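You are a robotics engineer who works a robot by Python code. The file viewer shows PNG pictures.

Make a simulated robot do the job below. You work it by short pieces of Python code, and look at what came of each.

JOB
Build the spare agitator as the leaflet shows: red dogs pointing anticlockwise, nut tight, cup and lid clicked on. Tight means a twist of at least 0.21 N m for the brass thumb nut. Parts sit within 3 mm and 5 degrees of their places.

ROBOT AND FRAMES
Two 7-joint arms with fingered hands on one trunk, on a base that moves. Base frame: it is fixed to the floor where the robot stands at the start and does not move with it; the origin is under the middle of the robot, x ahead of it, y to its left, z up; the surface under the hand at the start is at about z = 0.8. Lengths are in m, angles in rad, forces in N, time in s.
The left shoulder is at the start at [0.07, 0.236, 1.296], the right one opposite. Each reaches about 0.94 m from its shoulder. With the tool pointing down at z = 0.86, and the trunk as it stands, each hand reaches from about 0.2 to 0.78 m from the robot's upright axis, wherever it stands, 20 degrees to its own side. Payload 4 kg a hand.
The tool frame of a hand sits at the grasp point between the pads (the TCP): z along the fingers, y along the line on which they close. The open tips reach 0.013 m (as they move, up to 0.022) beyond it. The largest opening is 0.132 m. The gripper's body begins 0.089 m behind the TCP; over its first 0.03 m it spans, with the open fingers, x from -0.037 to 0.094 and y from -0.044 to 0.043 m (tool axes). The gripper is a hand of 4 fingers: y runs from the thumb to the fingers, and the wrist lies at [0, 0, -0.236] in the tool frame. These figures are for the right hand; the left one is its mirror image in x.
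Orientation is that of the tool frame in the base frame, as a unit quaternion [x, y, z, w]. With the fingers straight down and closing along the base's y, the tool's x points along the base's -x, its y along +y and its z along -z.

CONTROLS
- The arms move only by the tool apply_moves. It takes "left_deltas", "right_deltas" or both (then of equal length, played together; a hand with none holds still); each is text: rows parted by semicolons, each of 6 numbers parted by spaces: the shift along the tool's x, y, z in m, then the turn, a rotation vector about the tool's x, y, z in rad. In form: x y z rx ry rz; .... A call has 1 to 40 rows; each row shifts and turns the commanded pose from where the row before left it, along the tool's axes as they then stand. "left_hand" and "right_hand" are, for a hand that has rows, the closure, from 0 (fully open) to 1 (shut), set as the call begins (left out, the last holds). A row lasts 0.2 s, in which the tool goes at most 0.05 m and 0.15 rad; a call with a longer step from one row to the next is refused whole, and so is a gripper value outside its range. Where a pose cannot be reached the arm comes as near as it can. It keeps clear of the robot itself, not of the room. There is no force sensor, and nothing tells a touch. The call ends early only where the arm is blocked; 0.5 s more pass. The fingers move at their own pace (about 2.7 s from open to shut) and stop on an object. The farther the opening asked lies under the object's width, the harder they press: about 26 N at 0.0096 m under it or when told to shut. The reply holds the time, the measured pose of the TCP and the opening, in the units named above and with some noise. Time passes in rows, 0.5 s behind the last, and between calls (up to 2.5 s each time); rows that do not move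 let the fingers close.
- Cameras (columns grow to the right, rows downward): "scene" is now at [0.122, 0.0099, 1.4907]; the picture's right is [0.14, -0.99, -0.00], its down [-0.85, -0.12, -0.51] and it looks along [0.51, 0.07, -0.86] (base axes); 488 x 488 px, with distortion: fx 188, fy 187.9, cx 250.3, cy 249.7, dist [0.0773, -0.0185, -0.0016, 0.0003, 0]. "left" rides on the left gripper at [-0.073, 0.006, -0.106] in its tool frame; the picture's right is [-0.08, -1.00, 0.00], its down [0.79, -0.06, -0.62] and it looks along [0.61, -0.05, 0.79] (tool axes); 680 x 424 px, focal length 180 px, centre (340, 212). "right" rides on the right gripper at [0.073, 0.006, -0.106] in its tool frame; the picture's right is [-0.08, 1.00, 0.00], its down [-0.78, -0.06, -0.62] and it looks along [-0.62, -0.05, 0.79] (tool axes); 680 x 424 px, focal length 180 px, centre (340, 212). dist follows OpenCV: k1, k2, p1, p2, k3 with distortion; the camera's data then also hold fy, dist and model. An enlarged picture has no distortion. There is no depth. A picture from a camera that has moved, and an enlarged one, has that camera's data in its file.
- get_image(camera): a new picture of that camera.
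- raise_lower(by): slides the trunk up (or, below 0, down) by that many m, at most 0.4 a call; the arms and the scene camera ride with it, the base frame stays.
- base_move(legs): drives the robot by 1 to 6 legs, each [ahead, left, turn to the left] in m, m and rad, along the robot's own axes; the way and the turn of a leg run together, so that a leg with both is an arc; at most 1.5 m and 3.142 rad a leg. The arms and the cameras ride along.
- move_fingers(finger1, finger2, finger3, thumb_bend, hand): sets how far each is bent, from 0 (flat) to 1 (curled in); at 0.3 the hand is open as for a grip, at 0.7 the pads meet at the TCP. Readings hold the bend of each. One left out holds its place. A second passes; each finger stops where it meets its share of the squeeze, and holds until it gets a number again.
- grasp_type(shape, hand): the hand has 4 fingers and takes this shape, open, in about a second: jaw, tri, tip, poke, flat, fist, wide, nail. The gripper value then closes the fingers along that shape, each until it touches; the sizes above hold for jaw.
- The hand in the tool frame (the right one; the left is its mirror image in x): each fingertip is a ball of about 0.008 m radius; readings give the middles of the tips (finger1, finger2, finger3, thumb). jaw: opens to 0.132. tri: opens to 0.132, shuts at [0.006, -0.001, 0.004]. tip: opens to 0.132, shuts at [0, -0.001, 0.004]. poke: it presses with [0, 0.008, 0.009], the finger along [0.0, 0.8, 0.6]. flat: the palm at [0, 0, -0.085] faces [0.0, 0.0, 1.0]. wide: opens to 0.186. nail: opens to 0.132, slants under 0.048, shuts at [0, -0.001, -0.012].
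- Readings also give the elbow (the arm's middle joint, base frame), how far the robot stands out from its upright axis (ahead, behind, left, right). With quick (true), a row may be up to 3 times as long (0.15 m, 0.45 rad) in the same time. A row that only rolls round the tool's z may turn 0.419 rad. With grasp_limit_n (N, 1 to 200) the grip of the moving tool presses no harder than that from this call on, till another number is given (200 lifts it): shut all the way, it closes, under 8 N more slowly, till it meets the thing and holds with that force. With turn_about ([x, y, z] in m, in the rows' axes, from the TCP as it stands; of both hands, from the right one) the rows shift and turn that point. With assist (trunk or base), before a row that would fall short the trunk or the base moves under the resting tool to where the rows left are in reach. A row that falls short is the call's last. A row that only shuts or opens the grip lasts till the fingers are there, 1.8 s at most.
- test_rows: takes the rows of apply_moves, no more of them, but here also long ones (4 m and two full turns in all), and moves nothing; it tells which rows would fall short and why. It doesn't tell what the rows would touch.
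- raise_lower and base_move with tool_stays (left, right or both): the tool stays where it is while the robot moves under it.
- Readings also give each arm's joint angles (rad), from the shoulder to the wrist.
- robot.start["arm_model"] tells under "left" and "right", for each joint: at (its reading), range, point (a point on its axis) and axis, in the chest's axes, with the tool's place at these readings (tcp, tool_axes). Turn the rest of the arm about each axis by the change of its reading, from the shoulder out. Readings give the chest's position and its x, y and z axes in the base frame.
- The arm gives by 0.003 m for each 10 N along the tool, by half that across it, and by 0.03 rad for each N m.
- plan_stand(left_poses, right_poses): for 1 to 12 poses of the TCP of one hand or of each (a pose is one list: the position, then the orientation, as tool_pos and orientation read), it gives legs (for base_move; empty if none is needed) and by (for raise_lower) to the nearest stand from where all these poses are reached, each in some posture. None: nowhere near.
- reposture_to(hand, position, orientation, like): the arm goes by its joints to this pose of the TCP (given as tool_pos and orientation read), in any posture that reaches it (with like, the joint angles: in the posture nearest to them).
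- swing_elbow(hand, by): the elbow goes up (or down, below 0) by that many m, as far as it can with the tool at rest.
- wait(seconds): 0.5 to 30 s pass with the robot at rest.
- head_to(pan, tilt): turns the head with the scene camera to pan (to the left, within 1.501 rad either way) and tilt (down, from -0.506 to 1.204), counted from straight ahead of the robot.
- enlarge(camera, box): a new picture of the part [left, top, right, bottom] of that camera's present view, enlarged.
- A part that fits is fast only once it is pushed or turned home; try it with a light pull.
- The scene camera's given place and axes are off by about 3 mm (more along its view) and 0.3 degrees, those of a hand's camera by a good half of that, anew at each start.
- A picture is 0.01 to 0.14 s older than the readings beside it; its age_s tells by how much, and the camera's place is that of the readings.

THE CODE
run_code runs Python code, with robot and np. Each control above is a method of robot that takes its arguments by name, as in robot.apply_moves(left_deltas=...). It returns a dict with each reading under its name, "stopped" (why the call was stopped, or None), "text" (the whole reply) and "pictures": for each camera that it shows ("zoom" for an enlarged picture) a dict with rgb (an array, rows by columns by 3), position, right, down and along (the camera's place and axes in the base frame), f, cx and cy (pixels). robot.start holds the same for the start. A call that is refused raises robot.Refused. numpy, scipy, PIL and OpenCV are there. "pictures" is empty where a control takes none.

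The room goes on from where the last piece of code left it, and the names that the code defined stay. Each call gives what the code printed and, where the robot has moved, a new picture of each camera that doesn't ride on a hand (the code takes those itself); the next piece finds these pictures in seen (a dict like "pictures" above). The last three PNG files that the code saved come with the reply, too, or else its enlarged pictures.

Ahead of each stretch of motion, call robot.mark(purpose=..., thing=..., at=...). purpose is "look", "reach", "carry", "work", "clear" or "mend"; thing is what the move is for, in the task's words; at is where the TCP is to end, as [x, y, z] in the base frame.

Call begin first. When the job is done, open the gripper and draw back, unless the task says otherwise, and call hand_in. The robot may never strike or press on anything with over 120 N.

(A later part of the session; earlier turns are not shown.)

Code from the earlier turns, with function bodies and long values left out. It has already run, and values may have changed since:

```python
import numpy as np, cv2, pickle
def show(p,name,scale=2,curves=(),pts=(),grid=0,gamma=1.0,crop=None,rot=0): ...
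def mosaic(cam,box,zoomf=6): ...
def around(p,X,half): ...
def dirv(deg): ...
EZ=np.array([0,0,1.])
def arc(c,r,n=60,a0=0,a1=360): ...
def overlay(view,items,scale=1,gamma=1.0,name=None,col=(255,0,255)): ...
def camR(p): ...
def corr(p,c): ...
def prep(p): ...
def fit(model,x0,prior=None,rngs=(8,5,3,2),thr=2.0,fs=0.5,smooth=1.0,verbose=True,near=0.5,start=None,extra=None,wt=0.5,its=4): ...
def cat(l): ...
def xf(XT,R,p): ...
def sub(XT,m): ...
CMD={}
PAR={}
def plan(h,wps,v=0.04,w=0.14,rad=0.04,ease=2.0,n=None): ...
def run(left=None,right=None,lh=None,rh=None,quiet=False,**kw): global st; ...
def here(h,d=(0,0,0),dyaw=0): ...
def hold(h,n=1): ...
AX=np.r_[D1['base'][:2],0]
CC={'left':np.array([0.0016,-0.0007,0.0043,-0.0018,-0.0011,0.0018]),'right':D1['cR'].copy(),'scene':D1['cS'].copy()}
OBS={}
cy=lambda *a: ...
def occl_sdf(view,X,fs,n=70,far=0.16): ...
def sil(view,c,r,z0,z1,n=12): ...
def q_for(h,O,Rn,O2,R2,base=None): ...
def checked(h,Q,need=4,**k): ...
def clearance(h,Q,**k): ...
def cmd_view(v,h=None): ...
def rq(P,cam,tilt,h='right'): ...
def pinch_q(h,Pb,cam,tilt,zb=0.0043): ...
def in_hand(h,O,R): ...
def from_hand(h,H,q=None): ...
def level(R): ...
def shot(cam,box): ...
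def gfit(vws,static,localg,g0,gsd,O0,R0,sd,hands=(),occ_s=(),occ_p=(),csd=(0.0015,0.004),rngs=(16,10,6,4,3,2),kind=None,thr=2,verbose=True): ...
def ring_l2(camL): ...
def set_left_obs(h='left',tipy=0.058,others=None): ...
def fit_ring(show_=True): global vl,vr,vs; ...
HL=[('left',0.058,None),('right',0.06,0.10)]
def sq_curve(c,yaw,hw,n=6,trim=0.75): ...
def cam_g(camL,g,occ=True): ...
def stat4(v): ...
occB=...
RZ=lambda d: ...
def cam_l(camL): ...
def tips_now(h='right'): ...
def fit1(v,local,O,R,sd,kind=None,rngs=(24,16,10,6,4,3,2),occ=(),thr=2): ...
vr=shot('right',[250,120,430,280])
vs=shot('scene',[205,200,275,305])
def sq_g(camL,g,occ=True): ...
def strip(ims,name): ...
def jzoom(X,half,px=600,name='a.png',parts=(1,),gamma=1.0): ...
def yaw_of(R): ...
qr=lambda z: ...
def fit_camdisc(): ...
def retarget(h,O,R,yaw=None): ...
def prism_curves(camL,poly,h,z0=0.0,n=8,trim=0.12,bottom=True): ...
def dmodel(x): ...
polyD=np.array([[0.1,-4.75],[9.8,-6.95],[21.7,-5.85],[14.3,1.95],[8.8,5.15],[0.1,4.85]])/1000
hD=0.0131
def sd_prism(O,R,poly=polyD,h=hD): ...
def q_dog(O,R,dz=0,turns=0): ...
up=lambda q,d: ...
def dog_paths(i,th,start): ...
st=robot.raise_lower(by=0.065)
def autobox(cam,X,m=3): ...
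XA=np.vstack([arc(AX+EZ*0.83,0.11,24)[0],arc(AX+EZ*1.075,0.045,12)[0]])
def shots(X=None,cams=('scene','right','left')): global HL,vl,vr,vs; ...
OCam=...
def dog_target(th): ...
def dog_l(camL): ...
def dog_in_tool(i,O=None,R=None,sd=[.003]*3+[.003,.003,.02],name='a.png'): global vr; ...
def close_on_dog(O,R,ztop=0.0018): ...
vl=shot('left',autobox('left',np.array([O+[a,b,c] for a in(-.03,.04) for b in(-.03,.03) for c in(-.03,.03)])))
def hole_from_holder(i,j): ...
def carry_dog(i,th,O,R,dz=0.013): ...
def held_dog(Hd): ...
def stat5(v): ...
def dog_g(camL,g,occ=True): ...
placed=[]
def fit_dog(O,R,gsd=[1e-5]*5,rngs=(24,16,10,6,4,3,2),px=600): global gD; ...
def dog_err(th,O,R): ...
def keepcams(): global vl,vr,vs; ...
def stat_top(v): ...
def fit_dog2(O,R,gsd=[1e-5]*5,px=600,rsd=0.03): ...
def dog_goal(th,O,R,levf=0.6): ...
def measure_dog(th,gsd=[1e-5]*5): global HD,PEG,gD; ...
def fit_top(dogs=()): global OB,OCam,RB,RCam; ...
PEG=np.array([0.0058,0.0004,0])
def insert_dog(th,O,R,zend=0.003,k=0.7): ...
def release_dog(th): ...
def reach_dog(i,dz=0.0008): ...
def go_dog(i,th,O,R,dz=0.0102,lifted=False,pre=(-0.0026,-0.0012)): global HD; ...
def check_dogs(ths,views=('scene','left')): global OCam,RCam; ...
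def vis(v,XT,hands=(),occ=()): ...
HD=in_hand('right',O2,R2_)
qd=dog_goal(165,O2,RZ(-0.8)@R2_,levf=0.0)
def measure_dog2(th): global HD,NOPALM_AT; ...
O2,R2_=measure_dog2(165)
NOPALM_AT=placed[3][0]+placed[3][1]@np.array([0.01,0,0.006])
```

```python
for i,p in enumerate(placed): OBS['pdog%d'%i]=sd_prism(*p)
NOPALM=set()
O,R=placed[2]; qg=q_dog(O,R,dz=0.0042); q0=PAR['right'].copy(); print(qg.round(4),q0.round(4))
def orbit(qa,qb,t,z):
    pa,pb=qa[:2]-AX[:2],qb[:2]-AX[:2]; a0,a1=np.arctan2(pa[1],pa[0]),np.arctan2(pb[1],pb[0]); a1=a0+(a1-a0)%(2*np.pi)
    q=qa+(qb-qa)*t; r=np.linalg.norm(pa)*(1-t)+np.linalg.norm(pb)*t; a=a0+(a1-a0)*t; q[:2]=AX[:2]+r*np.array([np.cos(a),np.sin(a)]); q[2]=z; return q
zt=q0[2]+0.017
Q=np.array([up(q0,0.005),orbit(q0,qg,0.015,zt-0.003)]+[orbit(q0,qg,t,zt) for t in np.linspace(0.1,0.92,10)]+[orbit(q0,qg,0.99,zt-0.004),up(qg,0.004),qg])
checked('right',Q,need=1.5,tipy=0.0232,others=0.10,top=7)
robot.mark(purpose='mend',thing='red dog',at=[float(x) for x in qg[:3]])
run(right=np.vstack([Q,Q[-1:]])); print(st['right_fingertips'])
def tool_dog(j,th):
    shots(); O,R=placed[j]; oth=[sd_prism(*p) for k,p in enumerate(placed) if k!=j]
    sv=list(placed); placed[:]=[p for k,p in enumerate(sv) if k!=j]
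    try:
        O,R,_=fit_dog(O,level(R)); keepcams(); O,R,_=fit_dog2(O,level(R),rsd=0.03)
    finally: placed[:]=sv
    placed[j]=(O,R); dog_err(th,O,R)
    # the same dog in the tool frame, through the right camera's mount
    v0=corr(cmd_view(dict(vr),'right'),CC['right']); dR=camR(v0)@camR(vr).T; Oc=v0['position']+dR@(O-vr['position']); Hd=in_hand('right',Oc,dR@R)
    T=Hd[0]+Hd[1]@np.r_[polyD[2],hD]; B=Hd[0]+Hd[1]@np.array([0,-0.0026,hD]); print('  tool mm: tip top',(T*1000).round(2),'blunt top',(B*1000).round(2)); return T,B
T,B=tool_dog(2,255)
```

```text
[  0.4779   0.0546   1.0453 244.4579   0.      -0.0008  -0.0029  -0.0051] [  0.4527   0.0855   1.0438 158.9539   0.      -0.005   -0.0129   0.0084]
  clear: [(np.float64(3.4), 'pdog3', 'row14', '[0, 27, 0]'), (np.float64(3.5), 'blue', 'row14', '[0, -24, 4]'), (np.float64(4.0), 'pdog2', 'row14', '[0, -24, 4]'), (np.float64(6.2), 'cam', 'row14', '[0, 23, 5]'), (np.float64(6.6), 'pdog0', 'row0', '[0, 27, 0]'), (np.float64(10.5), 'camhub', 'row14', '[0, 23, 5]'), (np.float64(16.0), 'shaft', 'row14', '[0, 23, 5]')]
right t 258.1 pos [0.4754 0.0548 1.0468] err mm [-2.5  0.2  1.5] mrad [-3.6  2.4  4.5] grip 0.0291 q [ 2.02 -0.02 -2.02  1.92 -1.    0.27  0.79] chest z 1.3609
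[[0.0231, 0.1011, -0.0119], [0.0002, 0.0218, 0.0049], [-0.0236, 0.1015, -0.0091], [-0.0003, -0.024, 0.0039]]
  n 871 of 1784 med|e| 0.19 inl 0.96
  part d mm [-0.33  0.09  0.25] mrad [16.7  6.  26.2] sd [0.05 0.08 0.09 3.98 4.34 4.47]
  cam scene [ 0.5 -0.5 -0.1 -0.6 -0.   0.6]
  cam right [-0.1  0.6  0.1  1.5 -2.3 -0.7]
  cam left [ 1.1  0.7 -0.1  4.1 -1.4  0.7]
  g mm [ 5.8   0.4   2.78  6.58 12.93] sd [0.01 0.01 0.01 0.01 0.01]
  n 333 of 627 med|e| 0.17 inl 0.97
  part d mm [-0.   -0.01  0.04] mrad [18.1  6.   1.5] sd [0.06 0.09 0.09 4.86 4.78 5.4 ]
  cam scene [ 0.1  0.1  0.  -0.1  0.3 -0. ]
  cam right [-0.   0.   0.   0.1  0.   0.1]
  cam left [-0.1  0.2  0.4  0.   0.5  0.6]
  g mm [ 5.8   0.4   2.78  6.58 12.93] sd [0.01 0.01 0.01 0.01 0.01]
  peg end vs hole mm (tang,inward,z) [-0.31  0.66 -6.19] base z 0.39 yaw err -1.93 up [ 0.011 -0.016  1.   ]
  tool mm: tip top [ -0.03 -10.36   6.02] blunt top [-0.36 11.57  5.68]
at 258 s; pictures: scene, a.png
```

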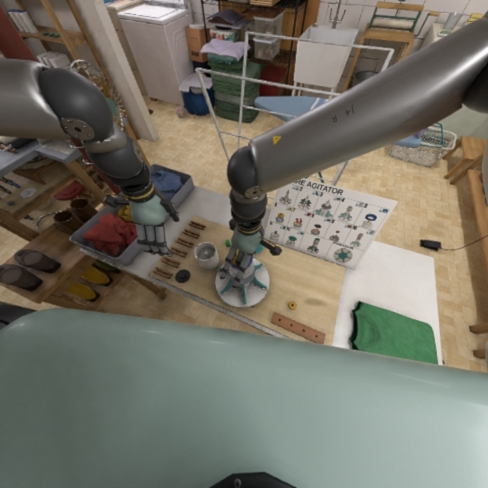

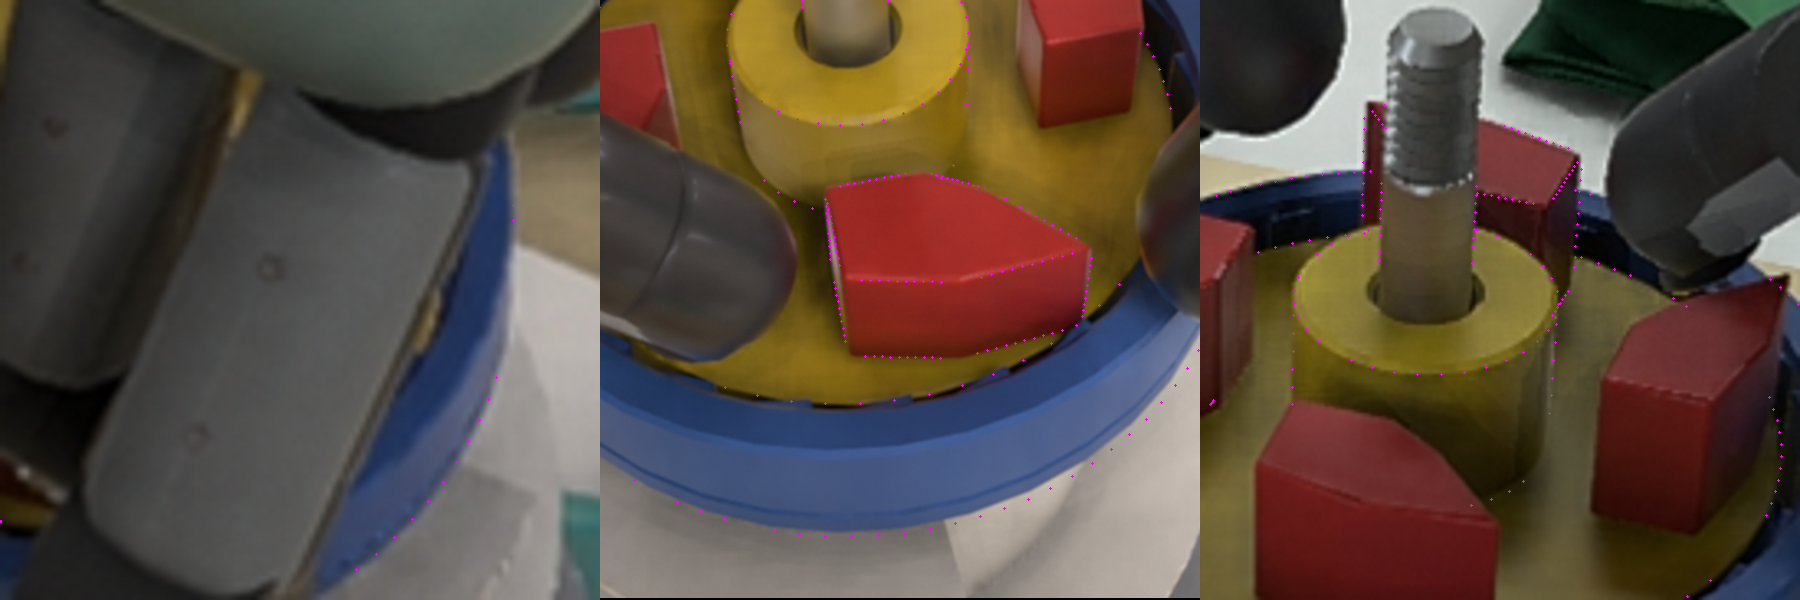

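```python
q=here('right',CMD['right'][1]@np.array([0.0003,0.0008,0.0007]))
run(right=np.array([q]*5),rh=1.0,grasp_limit_n=4); print(st['right_fingertips'])
T,B=tool_dog(2,255)
```

```text
right t 259.5 pos [0.4746 0.0545 1.045 ] err mm [-2.4 -0.2  0.4] mrad [-3.6  2.4  4.5] grip 0.0176 q [ 2.02 -0.02 -2.02  1.92 -1.    0.27  0.8 ] chest z 1.3609
[[0.0227, 0.0939, -0.0043], [-0.0001, 0.0171, 0.0041], [-0.0239, 0.0954, -0.0054], [-0.0003, -0.0177, 0.0039]]
  n 881 of 1702 med|e| 0.19 inl 0.97
  part d mm [-0.72  0.55 -0.09] mrad [  6.3 -21.7  -9.5] sd [ 0.17  0.1   0.11  5.88 12.31  8.53]
  cam scene [ 0.5 -0.4 -0.1 -0.6 -0.   0.8]
  cam right [-0.3  0.2  0.   2.6 -0.8  2.7]
  cam left [ 1.   1.2 -0.1  5.5 -1.8  0.4]
  g mm [ 5.8   0.4   2.78  6.58 12.93] sd [0.01 0.01 0.01 0.01 0.01]
  n 322 of 541 med|e| 0.18 inl 0.98
  part d mm [ 0.08 -0.08  0.03] mrad [  5.7 -21.6   3.2] sd [ 0.14  0.1   0.11  5.38 10.58  7.78]
  cam scene [ 0.1  0.   0.  -0.1  0.3 -0. ]
  cam right [ 0.1  0.   0.1  0.1 -0.5 -0.5]
  cam left [-0.2  0.2  0.3  0.1  0.8  1. ]
  g mm [ 5.8   0.4   2.78  6.58 12.93] sd [0.01 0.01 0.01 0.01 0.01]
  peg end vs hole mm (tang,inward,z) [-0.86  0.87 -6.07] base z 0.51 yaw err -2.29 up [-0.019 -0.011  1.   ]
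  tool mm: tip top [ -0.71 -10.03   4.37] blunt top [-1.15 11.9   4.74]
at 259 s; pictures: scene, a.png
```

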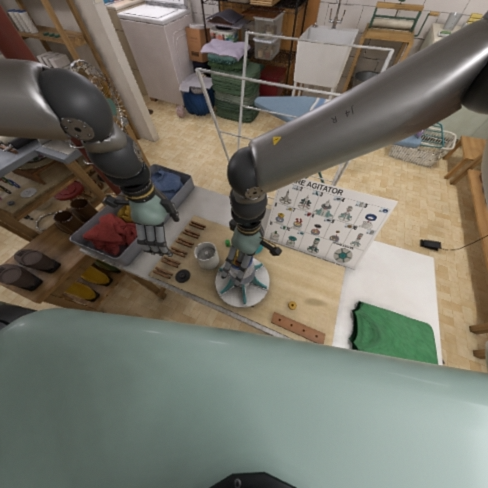

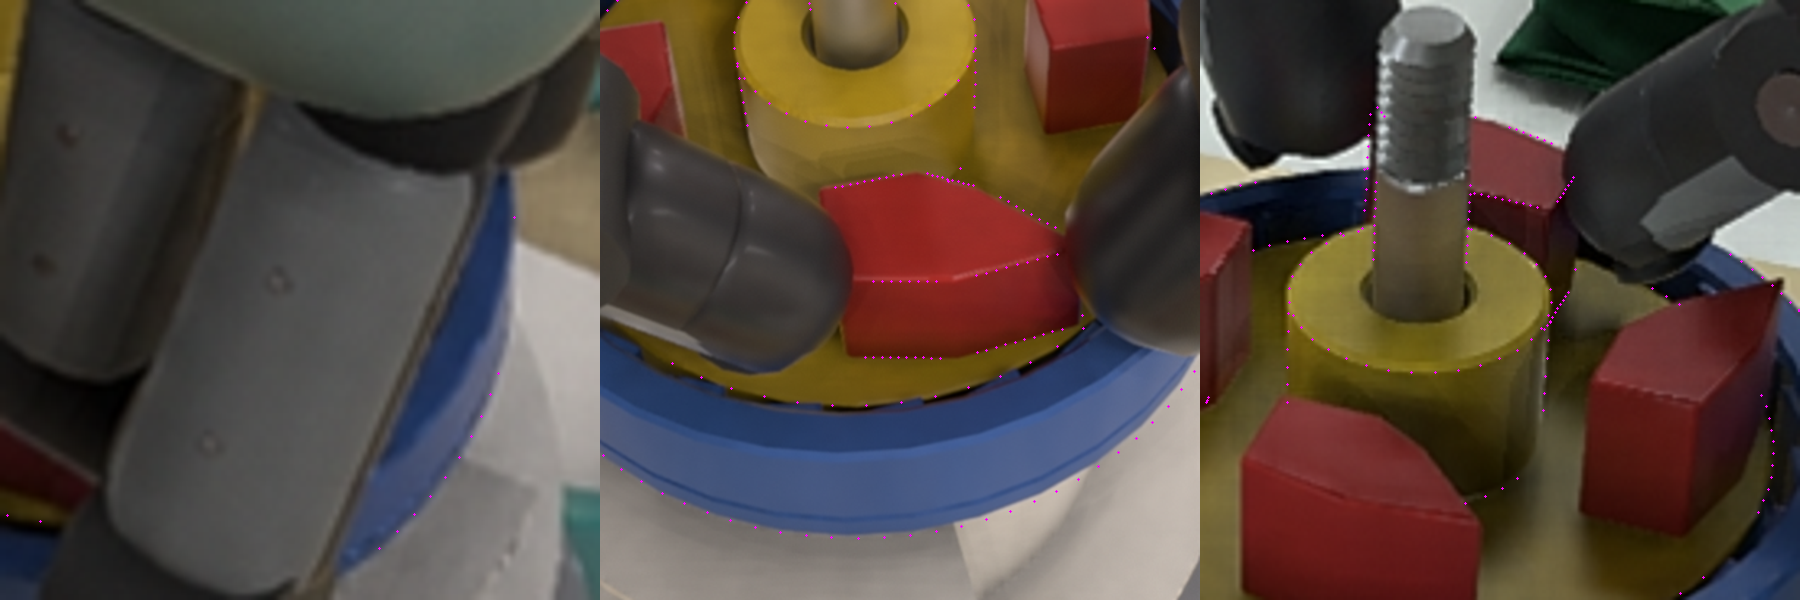

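```python
O,R=placed[2]; pg=O+R@PEG; dR=RZ(3.6); sh=R@np.array([0.0006,-0.0004,0])
q=q_for('right',O,R,pg+sh-dR@R@PEG,dR@R); q0=PAR['right'].copy()
run(right=np.array([(q0+q)/2,q]))
robot.mark(purpose='clear',thing='red dog',at=[float(x) for x in PAR['right'][:3]+EZ*0.03])
run(right=hold('right',1),rh=0.782); print(st['right_fingertips'])
placed[2]=(pg+sh-dR@R@PEG,dR@R)
T,B=tool_dog(2,255)
```

```text
right t 260.2 pos [0.4762 0.0536 1.047 ] err mm [-1.7 -0.8  2.4] mrad [-4.4  6.8 -3.4] grip 0.0171 q [ 2.02 -0.03 -2.03  1.92 -0.99  0.28  0.74] chest z 1.3609
right t 261.7 pos [0.4766 0.053  1.0453] err mm [-1.3 -1.4  0.7] mrad [-4.4  6.8 -3.4] grip 0.0269 q [ 2.02 -0.03 -2.03  1.91 -0.99  0.28  0.74] chest z 1.3609
[[0.0234, 0.0973, -0.007], [-0.0002, 0.0236, 0.006], [-0.0232, 0.1002, -0.0088], [0.0005, -0.0242, 0.0036]]
  n 879 of 1764 med|e| 0.18 inl 0.97
  part d mm [-0.51  0.73 -0.05] mrad [ 14.7  -2.3 -15.7] sd [0.05 0.08 0.09 4.62 6.15 5.51]
  cam scene [ 0.6  0.2  0.   0.2 -0.1  0.7]
  cam right [-0.1  0.2  0.7  4.8 -2.7  6.3]
  cam left [ 1.   0.9 -0.4  4.7 -2.   1.1]
  g mm [ 5.8   0.4   2.78  6.58 12.93] sd [0.01 0.01 0.01 0.01 0.01]
  n 342 of 624 med|e| 0.17 inl 0.96
  part d mm [ 0.02  0.01 -0.05] mrad [11.7 -3.9 -2.5] sd [0.06 0.09 0.09 4.6  6.23 5.52]
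  cam scene [ 0.1  0.  -0.  -0.1  0.2 -0. ]
  cam right [-0.   0.1 -0.   0.3  0.1 -0.5]
  cam left [-0.   0.3  0.7  0.1  0.1  0.7]
  g mm [ 5.8   0.4   2.78  6.58 12.93] sd [0.01 0.01 0.01 0.01 0.01]
  peg end vs hole mm (tang,inward,z) [-1.07  0.93 -6.26] base z 0.31 yaw err 0.27 up [-0.001 -0.012  1.   ]
  tool mm: tip top [-0.71 -9.46  4.24] blunt top [-1.47 12.47  4.25]
at 262 s; pictures: scene, a.png
```

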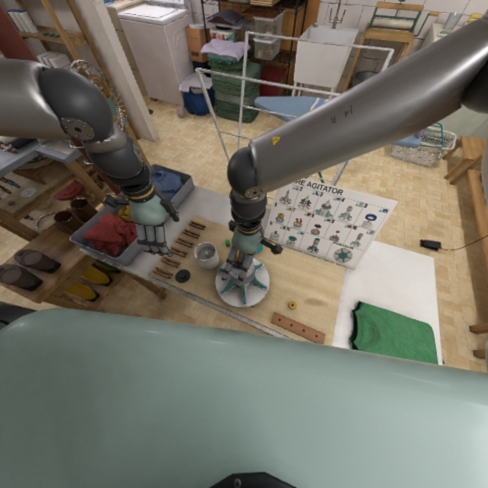

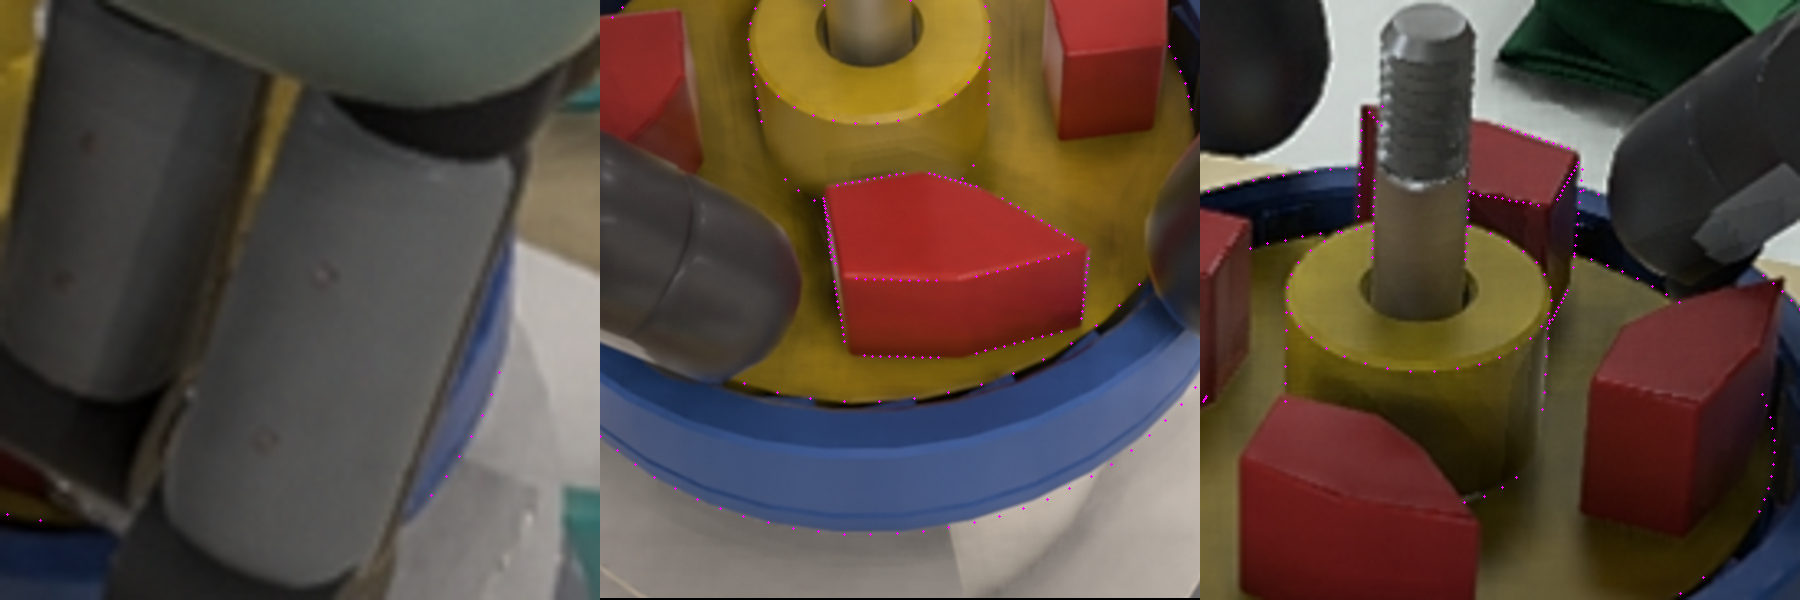

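```python
q0=PAR['right'].copy(); w3=rq([0.428,-0.095,1.085],258,0); w1=up(q0,0.028); w2=up(q0,0.04); w2[:3]+=dirv(252)*0.04
Q=plan('right',[w1,w2,w3],v=0.04,rad=0.02); print(len(Q)); checked('right',Q,need=3,tipy=0.0235,others=0.10,top=4)
robot.mark(purpose='clear',thing='red dog',at=[float(x) for x in w3[:3]])
run(right=Q)
shots(); fit_top(placed); check_dogs((75,345,255,165),views=('scene','right','left')); jzoom(OCam+EZ*0.015,0.045,620)
```

```text
7
  clear: [(np.float64(7.6), 'pdog2', 'row0', '[0, 24, 5]'), (np.float64(9.0), 'pdog3', 'row0', '[0, 24, 5]'), (np.float64(11.6), 'blue', 'row0', '[0, -24, 4]'), (np.float64(13.9), 'camhub', 'row0', '[0, 24, 5]')]
right t 263.7 pos [ 0.4277 -0.0954  1.083 ] err mm [-1.2 -0.7  0.9] mrad [ 0.8  2.9 -3.6] grip 0.0269 q [ 2.18  0.4  -2.08  2.38 -1.01  0.21  0.54] chest z 1.361
ring [   0.19    0.57 1016.57] [-0.0009  0.0002  1.    ]
cam [   0.06    0.02 1021.  ] [-0.0002 -0.0007  1.    ] yaw -16.02
cam [   0.02    0.02 1021.02] [-0.0003 -0.0004  1.    ] yaw -16.02
  peg end vs hole mm (tang,inward,z) [-0.76  0.32 -6.06] base z 0.52 yaw err -1.61 up [ 0.001 -0.     1.   ]
     sd yaw deg 0.43 abs yaw err -2.63
  peg end vs hole mm (tang,inward,z) [-0.76 -0.   -6.2 ] base z 0.37 yaw err -2.14 up [-0.001 -0.002  1.   ]
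     sd yaw deg 0.43 abs yaw err -3.16
  peg end vs hole mm (tang,inward,z) [-0.84  0.72 -6.2 ] base z 0.37 yaw err -0.54 up [ 0.001 -0.001  1.   ]
     sd yaw deg 0.48 abs yaw err -1.57
  peg end vs hole mm (tang,inward,z) [-1.29  0.26 -6.17] base z 0.41 yaw err -2.05 up [-0.001  0.     1.   ]
     sd yaw deg 0.29 abs yaw err -3.07
at 264 s; pictures: scene, a.png
```

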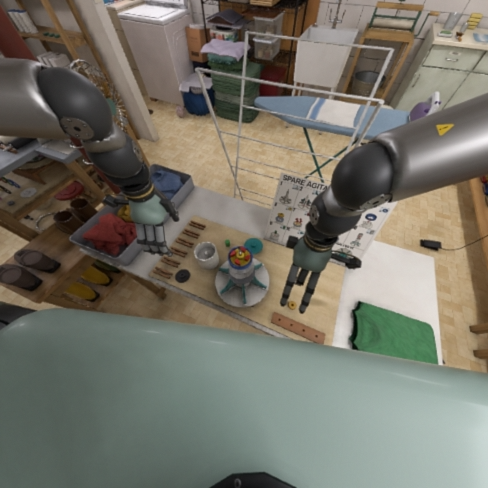

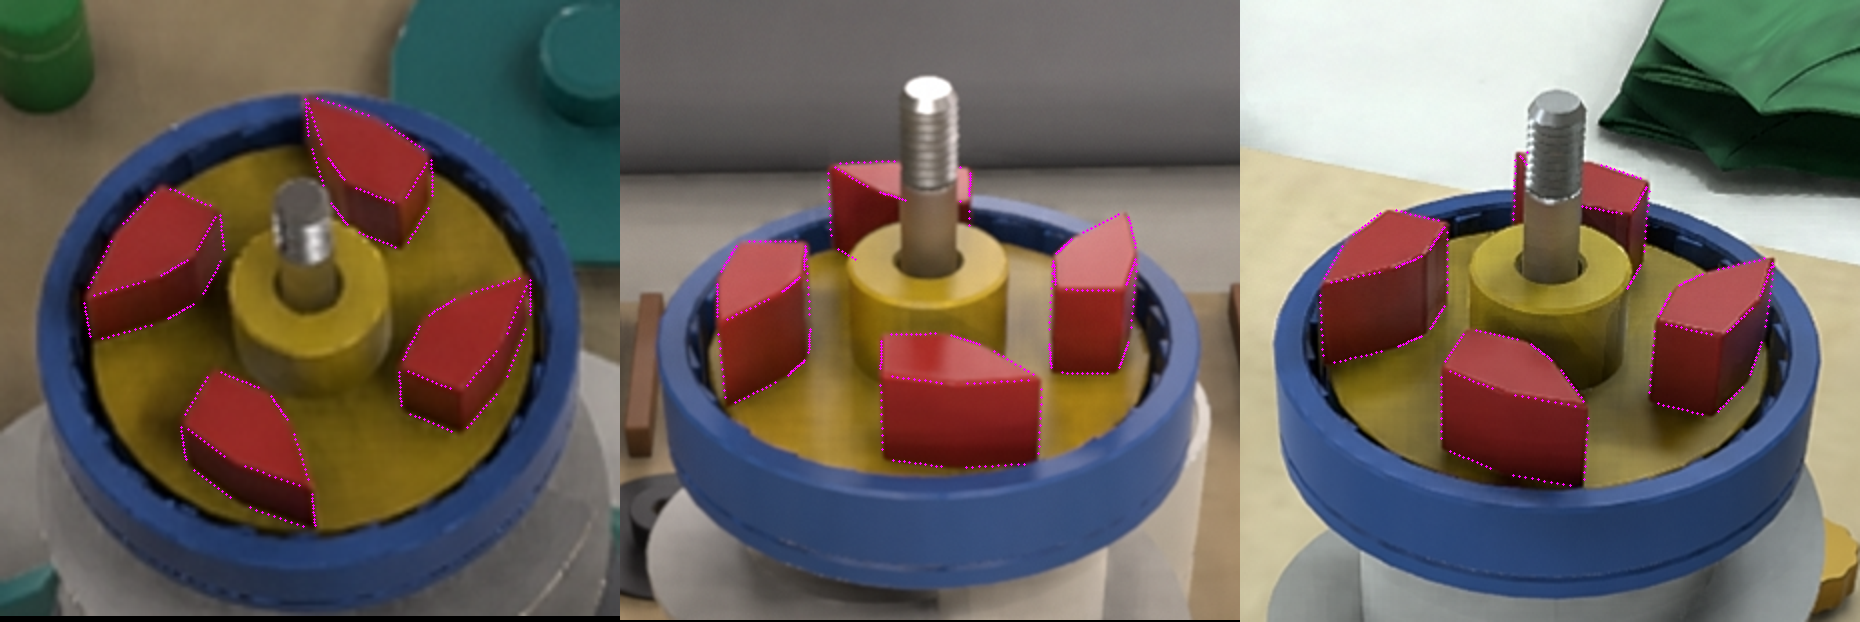

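```python
RCam=RZ(-17.7); 
for i,p in enumerate(placed): OBS['pdog%d'%i]=sd_prism(*p)
W0=np.array([0.471,0.3366,0.8135])
Xw=np.vstack([XA,arc(W0,0.04,12)[0]]); shots(Xw)
ims=[]
for v in (vs,vr,vl):
    c=around(v,W0+EZ*0.005,0.045); ims.append(show(c,None,scale=600/c['rgb'].shape[1],gamma=0.55))
strip(ims,'a.png')
b=robot.get_image(camera='scene')['pictures']['scene']; z=prep(mosaic('scene',[265,170,400,270])); show(z,'b.png',scale=1.8)
```

```text
at 264 s; pictures: a.png, b.png
```

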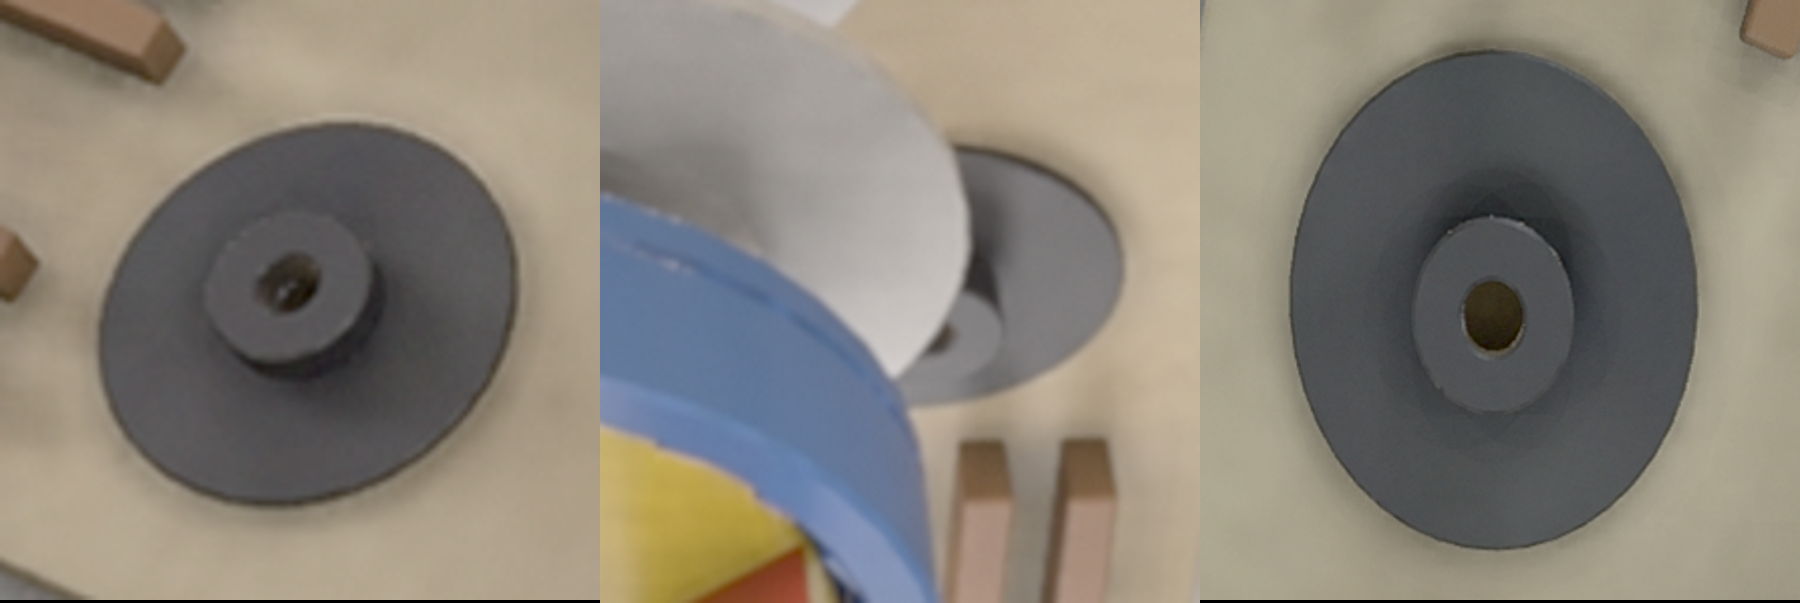

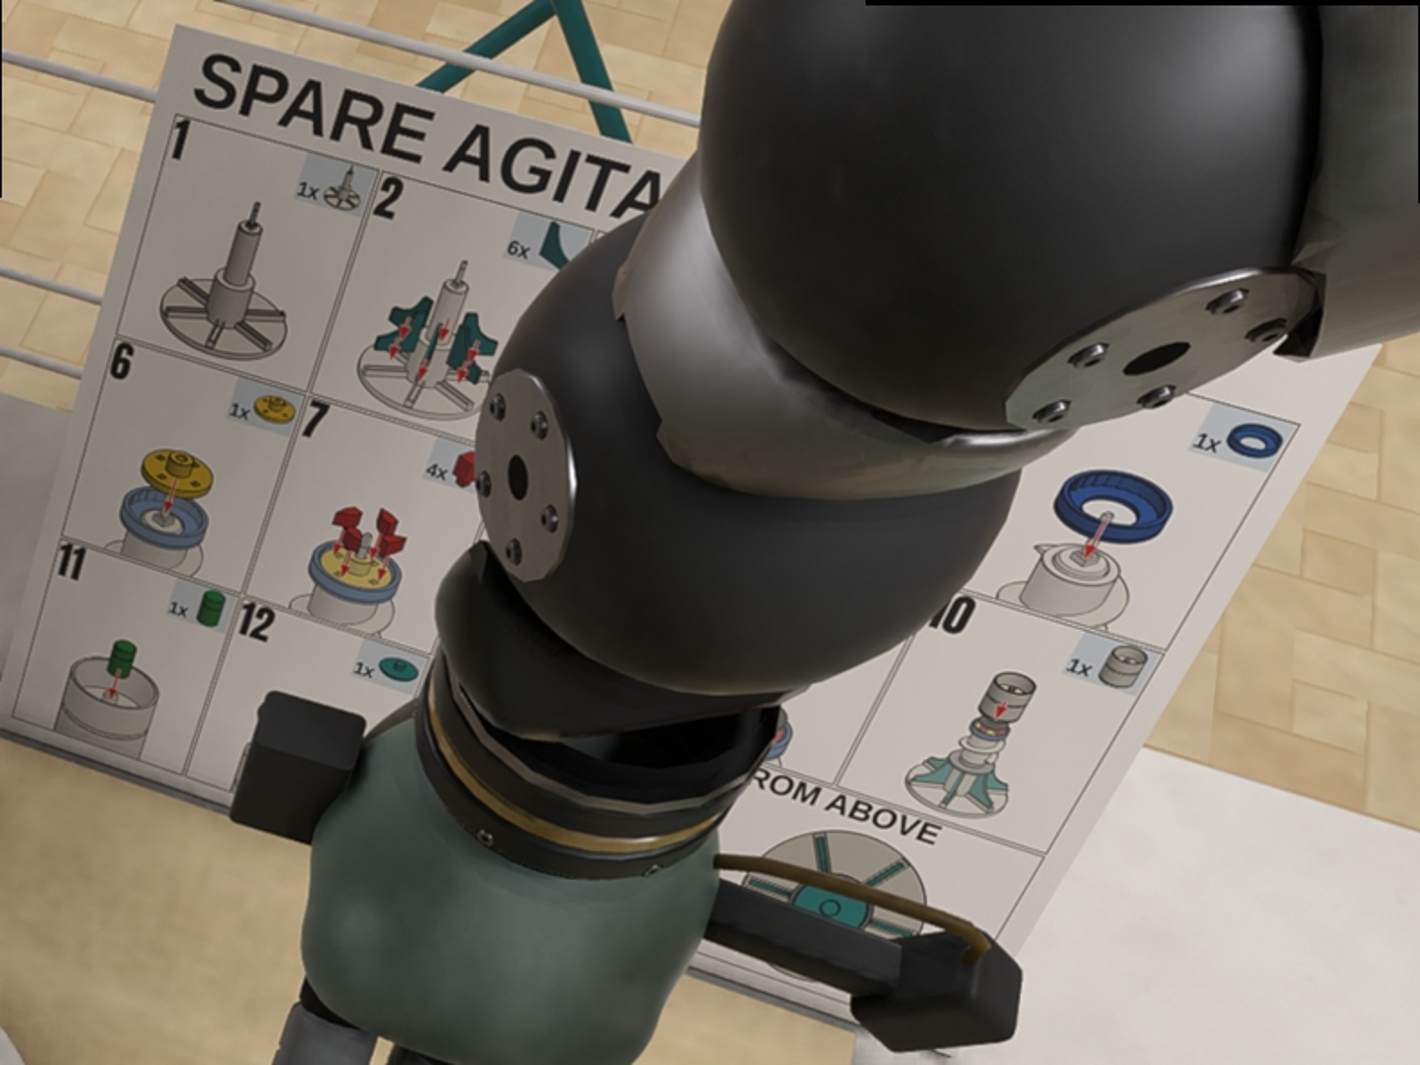

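```python
def wash_g(camL,g,occ=True):
    hd,rd,hh,rh,rb=g; v=dict(position=camL); nd=np.degrees(np.arctan2(camL[1],camL[0]))
    l=[arc([0,0,hd],rd,80,nd+80,nd+280),arc([0,0,0.0002],rd,50,nd-70,nd+70),arc([0,0,hh],rh,48),arc([0,0,hh],rb,24),sil(v,np.zeros(3),rh,hd+0.0015,hh-0.001,6),arc([0,0,hd],rh,16,nd-60,nd+60)]
    XT=cat(l)
    if not occ: return XT,None
    return XT,~occl_sdf(v,XT[0],[cy([0,0],rh,0,hh)],far=0.06)
def stat6(v):
    S=stat4(v); l=[S]
    for O,R in placed:
        L=xf(dog_l((v['position']-O)@R),R,O); l.append(sub(L,~occl_sdf(v,L[0],[OBS['blue'],OBS['camhub'],OBS['stud']]+[sd_prism(*p) for p in placed if p[0] is not O],far=0.09)))
    return cat(l)
occD=occB+[sd_prism(*p) for p in placed]
gW=[0.0025,0.031,0.0115,0.012,0.0045]
OW,RW,gW=gfit([vs,vr,vl],stat6,wash_g,gW,[.001,.001,.002,.001,.0005],W0,np.eye(3),[.003,.003,.001,1e-4,1e-4,1e-4],hands=HL,occ_s=occD,occ_p=[cy(AX[:2],0.045,0.945,1.03)],rngs=(16,10,6,4,3,2))
print(OW); jzoom(OW+EZ*0.005,0.042,600,gamma=0.6)
```

```text
n 2073 of 3306 med|e| 0.14 inl 0.98
  part d mm [-0.4  -0.57  0.64] mrad [-0.  0. -0.] sd [0.15 0.09 0.25 0.1  0.1  0.1 ]
  cam scene [-0.1 -0.9 -0.9 -1.   0.8 -1.1]
  cam right [-1.6  0.8  0.1  1.1  0.2  4.5]
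  cam left [ 1.2  0.6 -0.4  3.9 -1.8  0. ]
  g mm [ 1.74 30.97 11.2  11.92  4.12] sd [0.24 0.04 0.27 0.05 0.09]
[0.4706 0.336  0.8141]
at 264 s; pictures: a.png
```

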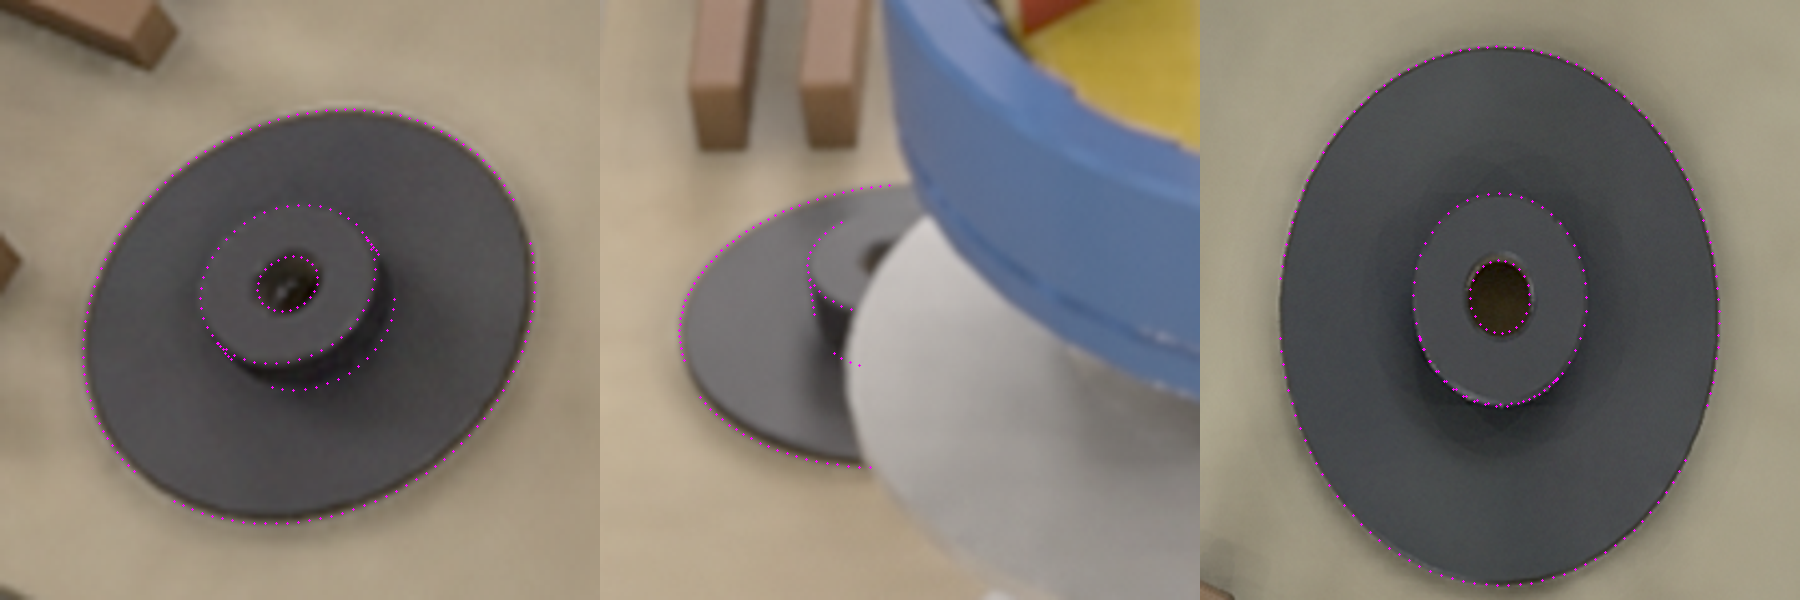

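```python
OBS.pop('otherhand'); set_left_obs('right',0.024,0.10)
OBS['black']=cy(OW[:2],0.031,0.8127,0.816); OBS['blackhub']=cy(OW[:2],0.012,0.8127,0.8253)
qg=pinch_q('left',[OW[0],OW[1],0.816+0.0125],88,0); w1=up(qg,0.07)
Qa=plan('left',[w1,qg],v=0.04,rad=0.04); print(len(Qa)); checked('left',Qa,need=3,tipy=0.025,others=0.10,top=5); clearance('left',Qa[-2:],tipy=0.019,others=0.078,skip=('blackhub',))
robot.mark(purpose='reach',thing='black washer',at=[float(x) for x in qg[:3]])
st=robot.grasp_type(shape='tip',hand='left'); print(st['left_fingertips'],st['left_tool_pos'],PAR['left'][:3])
run(left=np.vstack([Qa,Qa[-1:],Qa[-1:]]),lh=0.75); print(st['left_fingertips'])
def wash_l(camL):
    L,m=wash_g(camL,gW); return sub(L,m)
vl=shot('left',[250,120,430,280])
Ov,Rv=fit1(vl,wash_l,OW,np.eye(3),[.003]*3+[.003,.003,1e-4])
print('washer in tool',in_hand('left',Ov,Rv)[0]); overlay(vl,[fit1.m],scale=1,gamma=0.6).save('a.png')
vs=shot('scene',autobox('scene',arc(OW+EZ*0.02,0.06,12)[0])); show(vs,'b.png',scale=3,gamma=0.6)
```

```text
10
  clear: [(np.float64(3.3), 'black', 'row9', '[0, -26, 4]'), (np.float64(4.9), 'blackhub', 'row9', '[0, -26, 4]'), (np.float64(6.6), 'board', 'row9', '[0, -26, 4]'), (np.float64(37.1), 'cup', 'row9', '[26, -30, -99]'), (np.float64(131.3), 'disc', 'row9', '[23, 66, -50]')]
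  clear: [(np.float64(3.3), 'black', 'row1', '[0, -20, 4]'), (np.float64(6.6), 'board', 'row1', '[0, -20, 4]'), (np.float64(37.1), 'cup', 'row1', '[26, -30, -99]'), (np.float64(128.4), 'disc', 'row1', '[23, 67, -34]')]
[[-0.0235, 0.0997, -0.0084], [-0.0004, 0.0737, 0.0048], [0.0231, 0.1007, -0.0116], [-0.0002, -0.0738, 0.0044]] [0.4777, 0.2848, 1.1135] [0.4794 0.2856 1.1123]
left t 268.0 pos [0.4694 0.3347 0.8317] err mm [-2.6 -1.9  1.6] mrad [ 1.3  1.7 -1.9] grip 0.0329 q [ 1.44  1.04 -2.16  1.92 -0.91 -0.29 -0.8 ] chest z 1.3609
[[-0.0232, 0.1008, -0.0103], [-0.0006, 0.0234, 0.0049], [0.023, 0.1004, -0.0103], [0.0, -0.0258, 0.0037]]
  n 90 of 192 med|e| 0.18 inl 0.87
  d mm [-0.02 -0.42 -0.88] mrad [-0.1  1.9 -0. ]
washer in tool [0.0004 0.     0.0195]
at 268 s; pictures: scene, a.png, b.png
```

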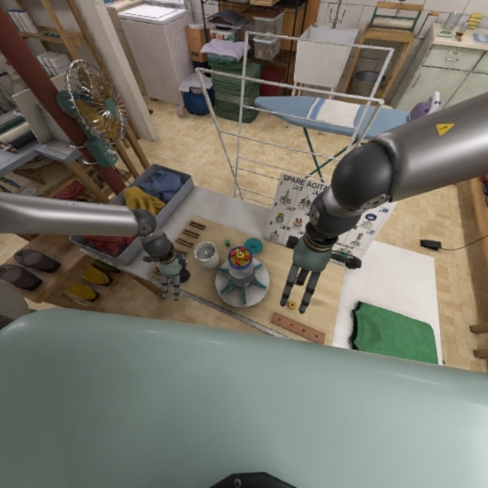

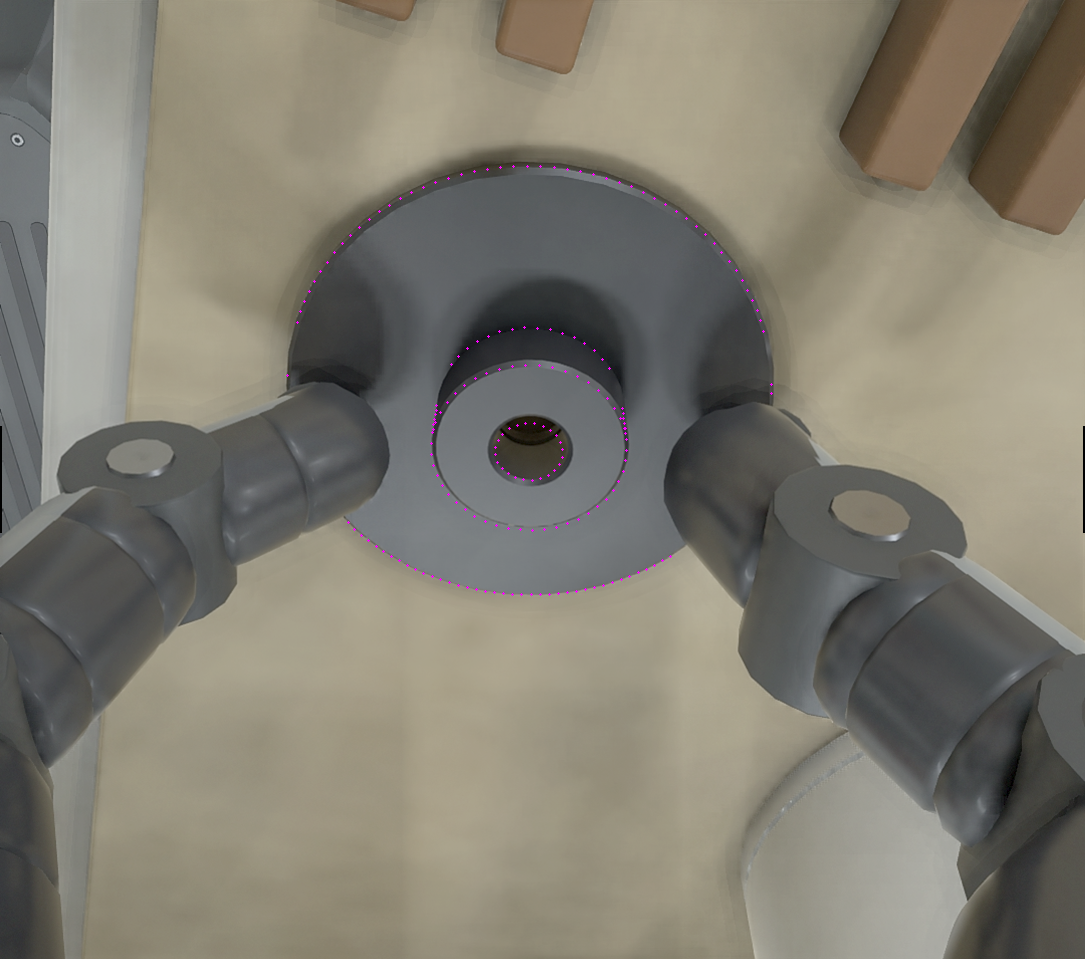

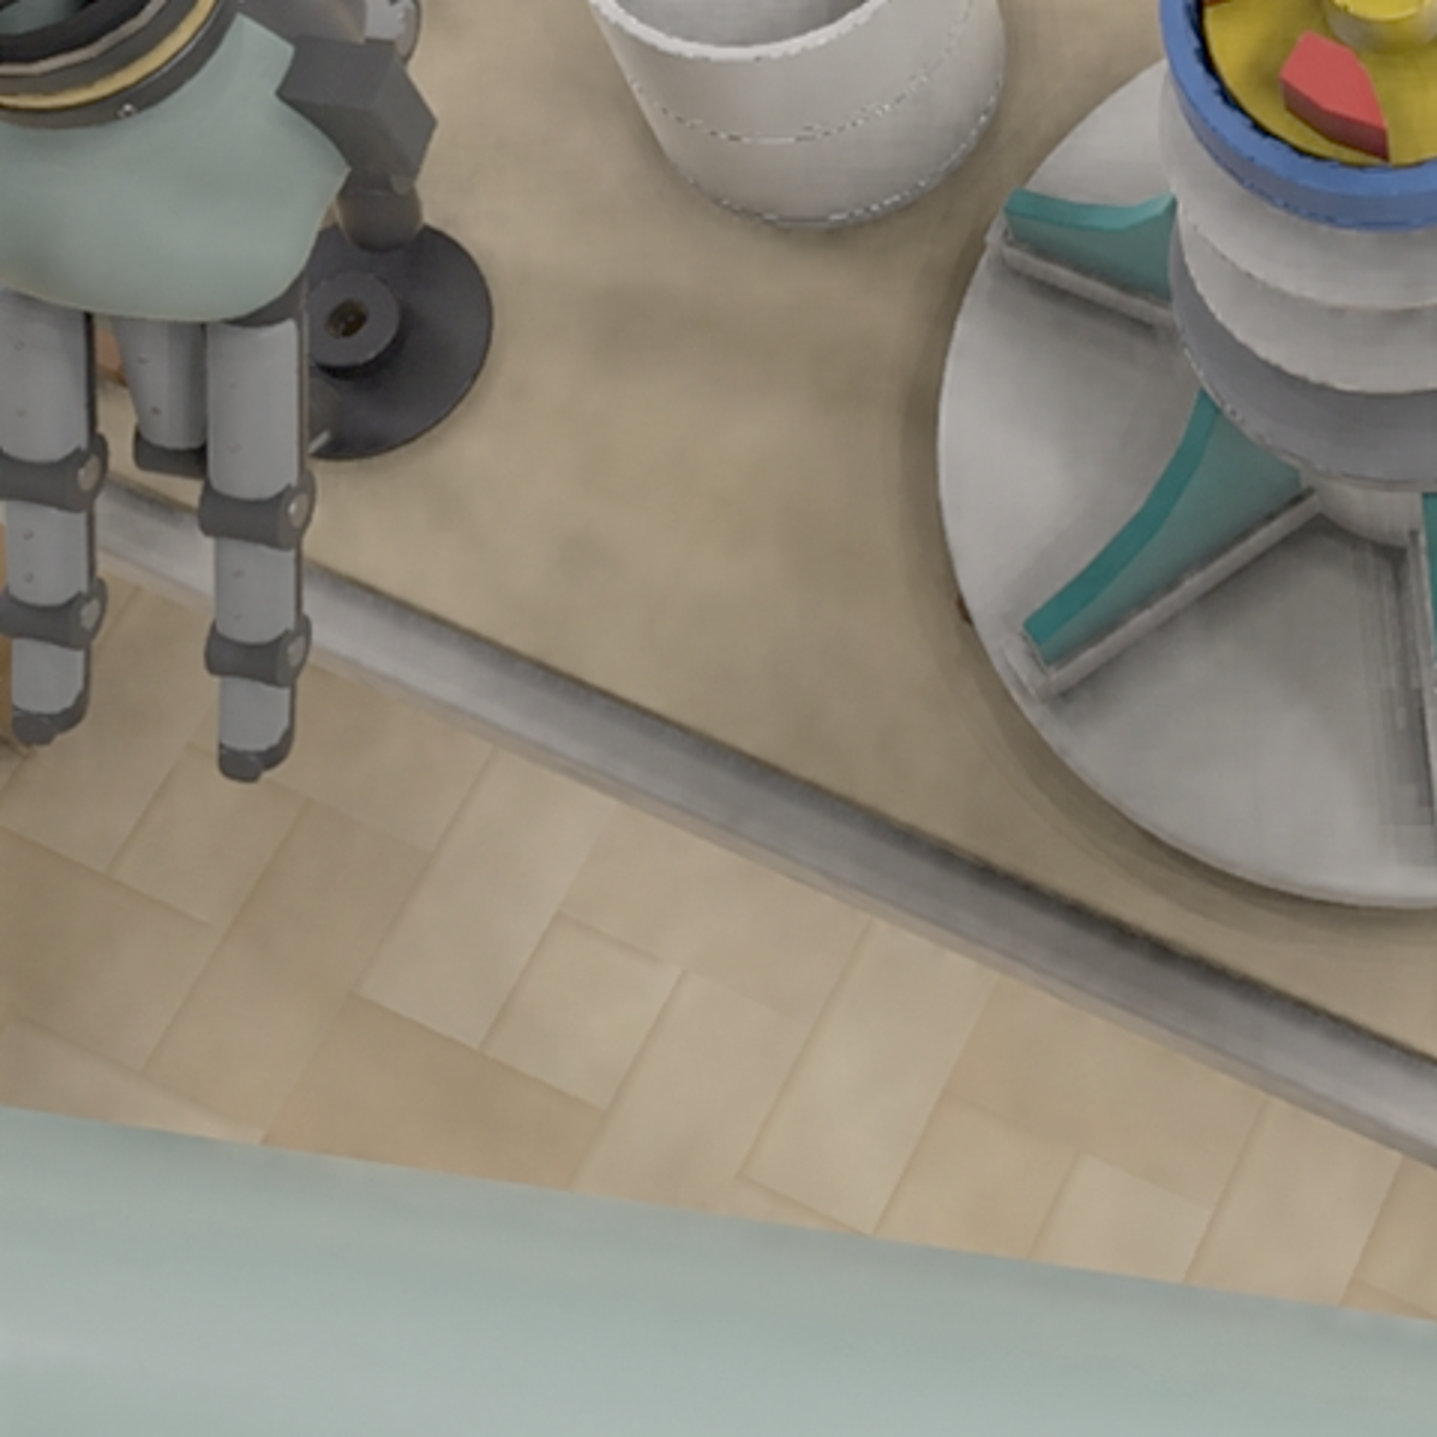

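```python
def wash_g(camL,g,occ=True):
    hd,rd,hh,rh,rb=g; v=dict(position=camL); nd=np.degrees(np.arctan2(camL[1],camL[0]))
    l=[arc([0,0,hd],rd,80,nd+80,nd+280),arc([0,0,0.0002],rd,50,nd-70,nd+70),arc([0,0,hh],rh,48),arc([0,0,hh],rb,30),sil(v,np.zeros(3),rh,hd+0.0015,hh-0.001,6),arc([0,0,hd],rh,16,nd-60,nd+60)]
    if np.linalg.norm(camL)<0.2: l.append(arc([0,0,hd],rd-0.0004,30,nd-50,nd+50))
    XT=cat(l)
    if not occ: return XT,None
    return XT,~occl_sdf(v,XT[0],[cy([0,0],rh,0,hh)],far=0.06)
g0=np.array([0.003,0.031,0.012,0.012,0.005]); cl=vl['position']-Ov
L,m=wash_g(cl,g0); m&=vis(vl,xf(L,np.eye(3),Ov),[tips_now('left')])
def mdl(x): return [(vl,xf(sub(wash_g(cl,g0+x[3:],False)[0],m),np.eye(3),Ov+x[:3]))]
x=fit(mdl,np.zeros(8),[.002]*3+[.001,.0001,.001,.0002,.0005],rngs=(8,6,4,3,2),thr=1.2,smooth=1.2)
print((x*1000).round(2),(fit.sd*1000).round(2)); gW=g0+x[3:]; Ov=Ov+x[:3]; print(gW*1000,'in tool',in_hand('left',Ov,np.eye(3))[0]*1000)
overlay(around(vl,Ov+EZ*0.005,0.04),[mdl(np.r_[0,0,0,x[3:]])[0][1]],scale=2,gamma=0.5).save('a.png')
```

```text
n 129 of 229 med|e| 0.21 inl 0.91
[ 0.13 -0.06 -0.04 -1.3   0.02 -0.99 -0.23  0.13] [0.03 0.23 0.43 0.14 0.1  0.16 0.05 0.04]
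[ 1.7023 31.0247 11.0104 11.7741  5.1342] in tool [ 0.4718 -0.1234 19.5743]
at 268 s; pictures: a.png
```

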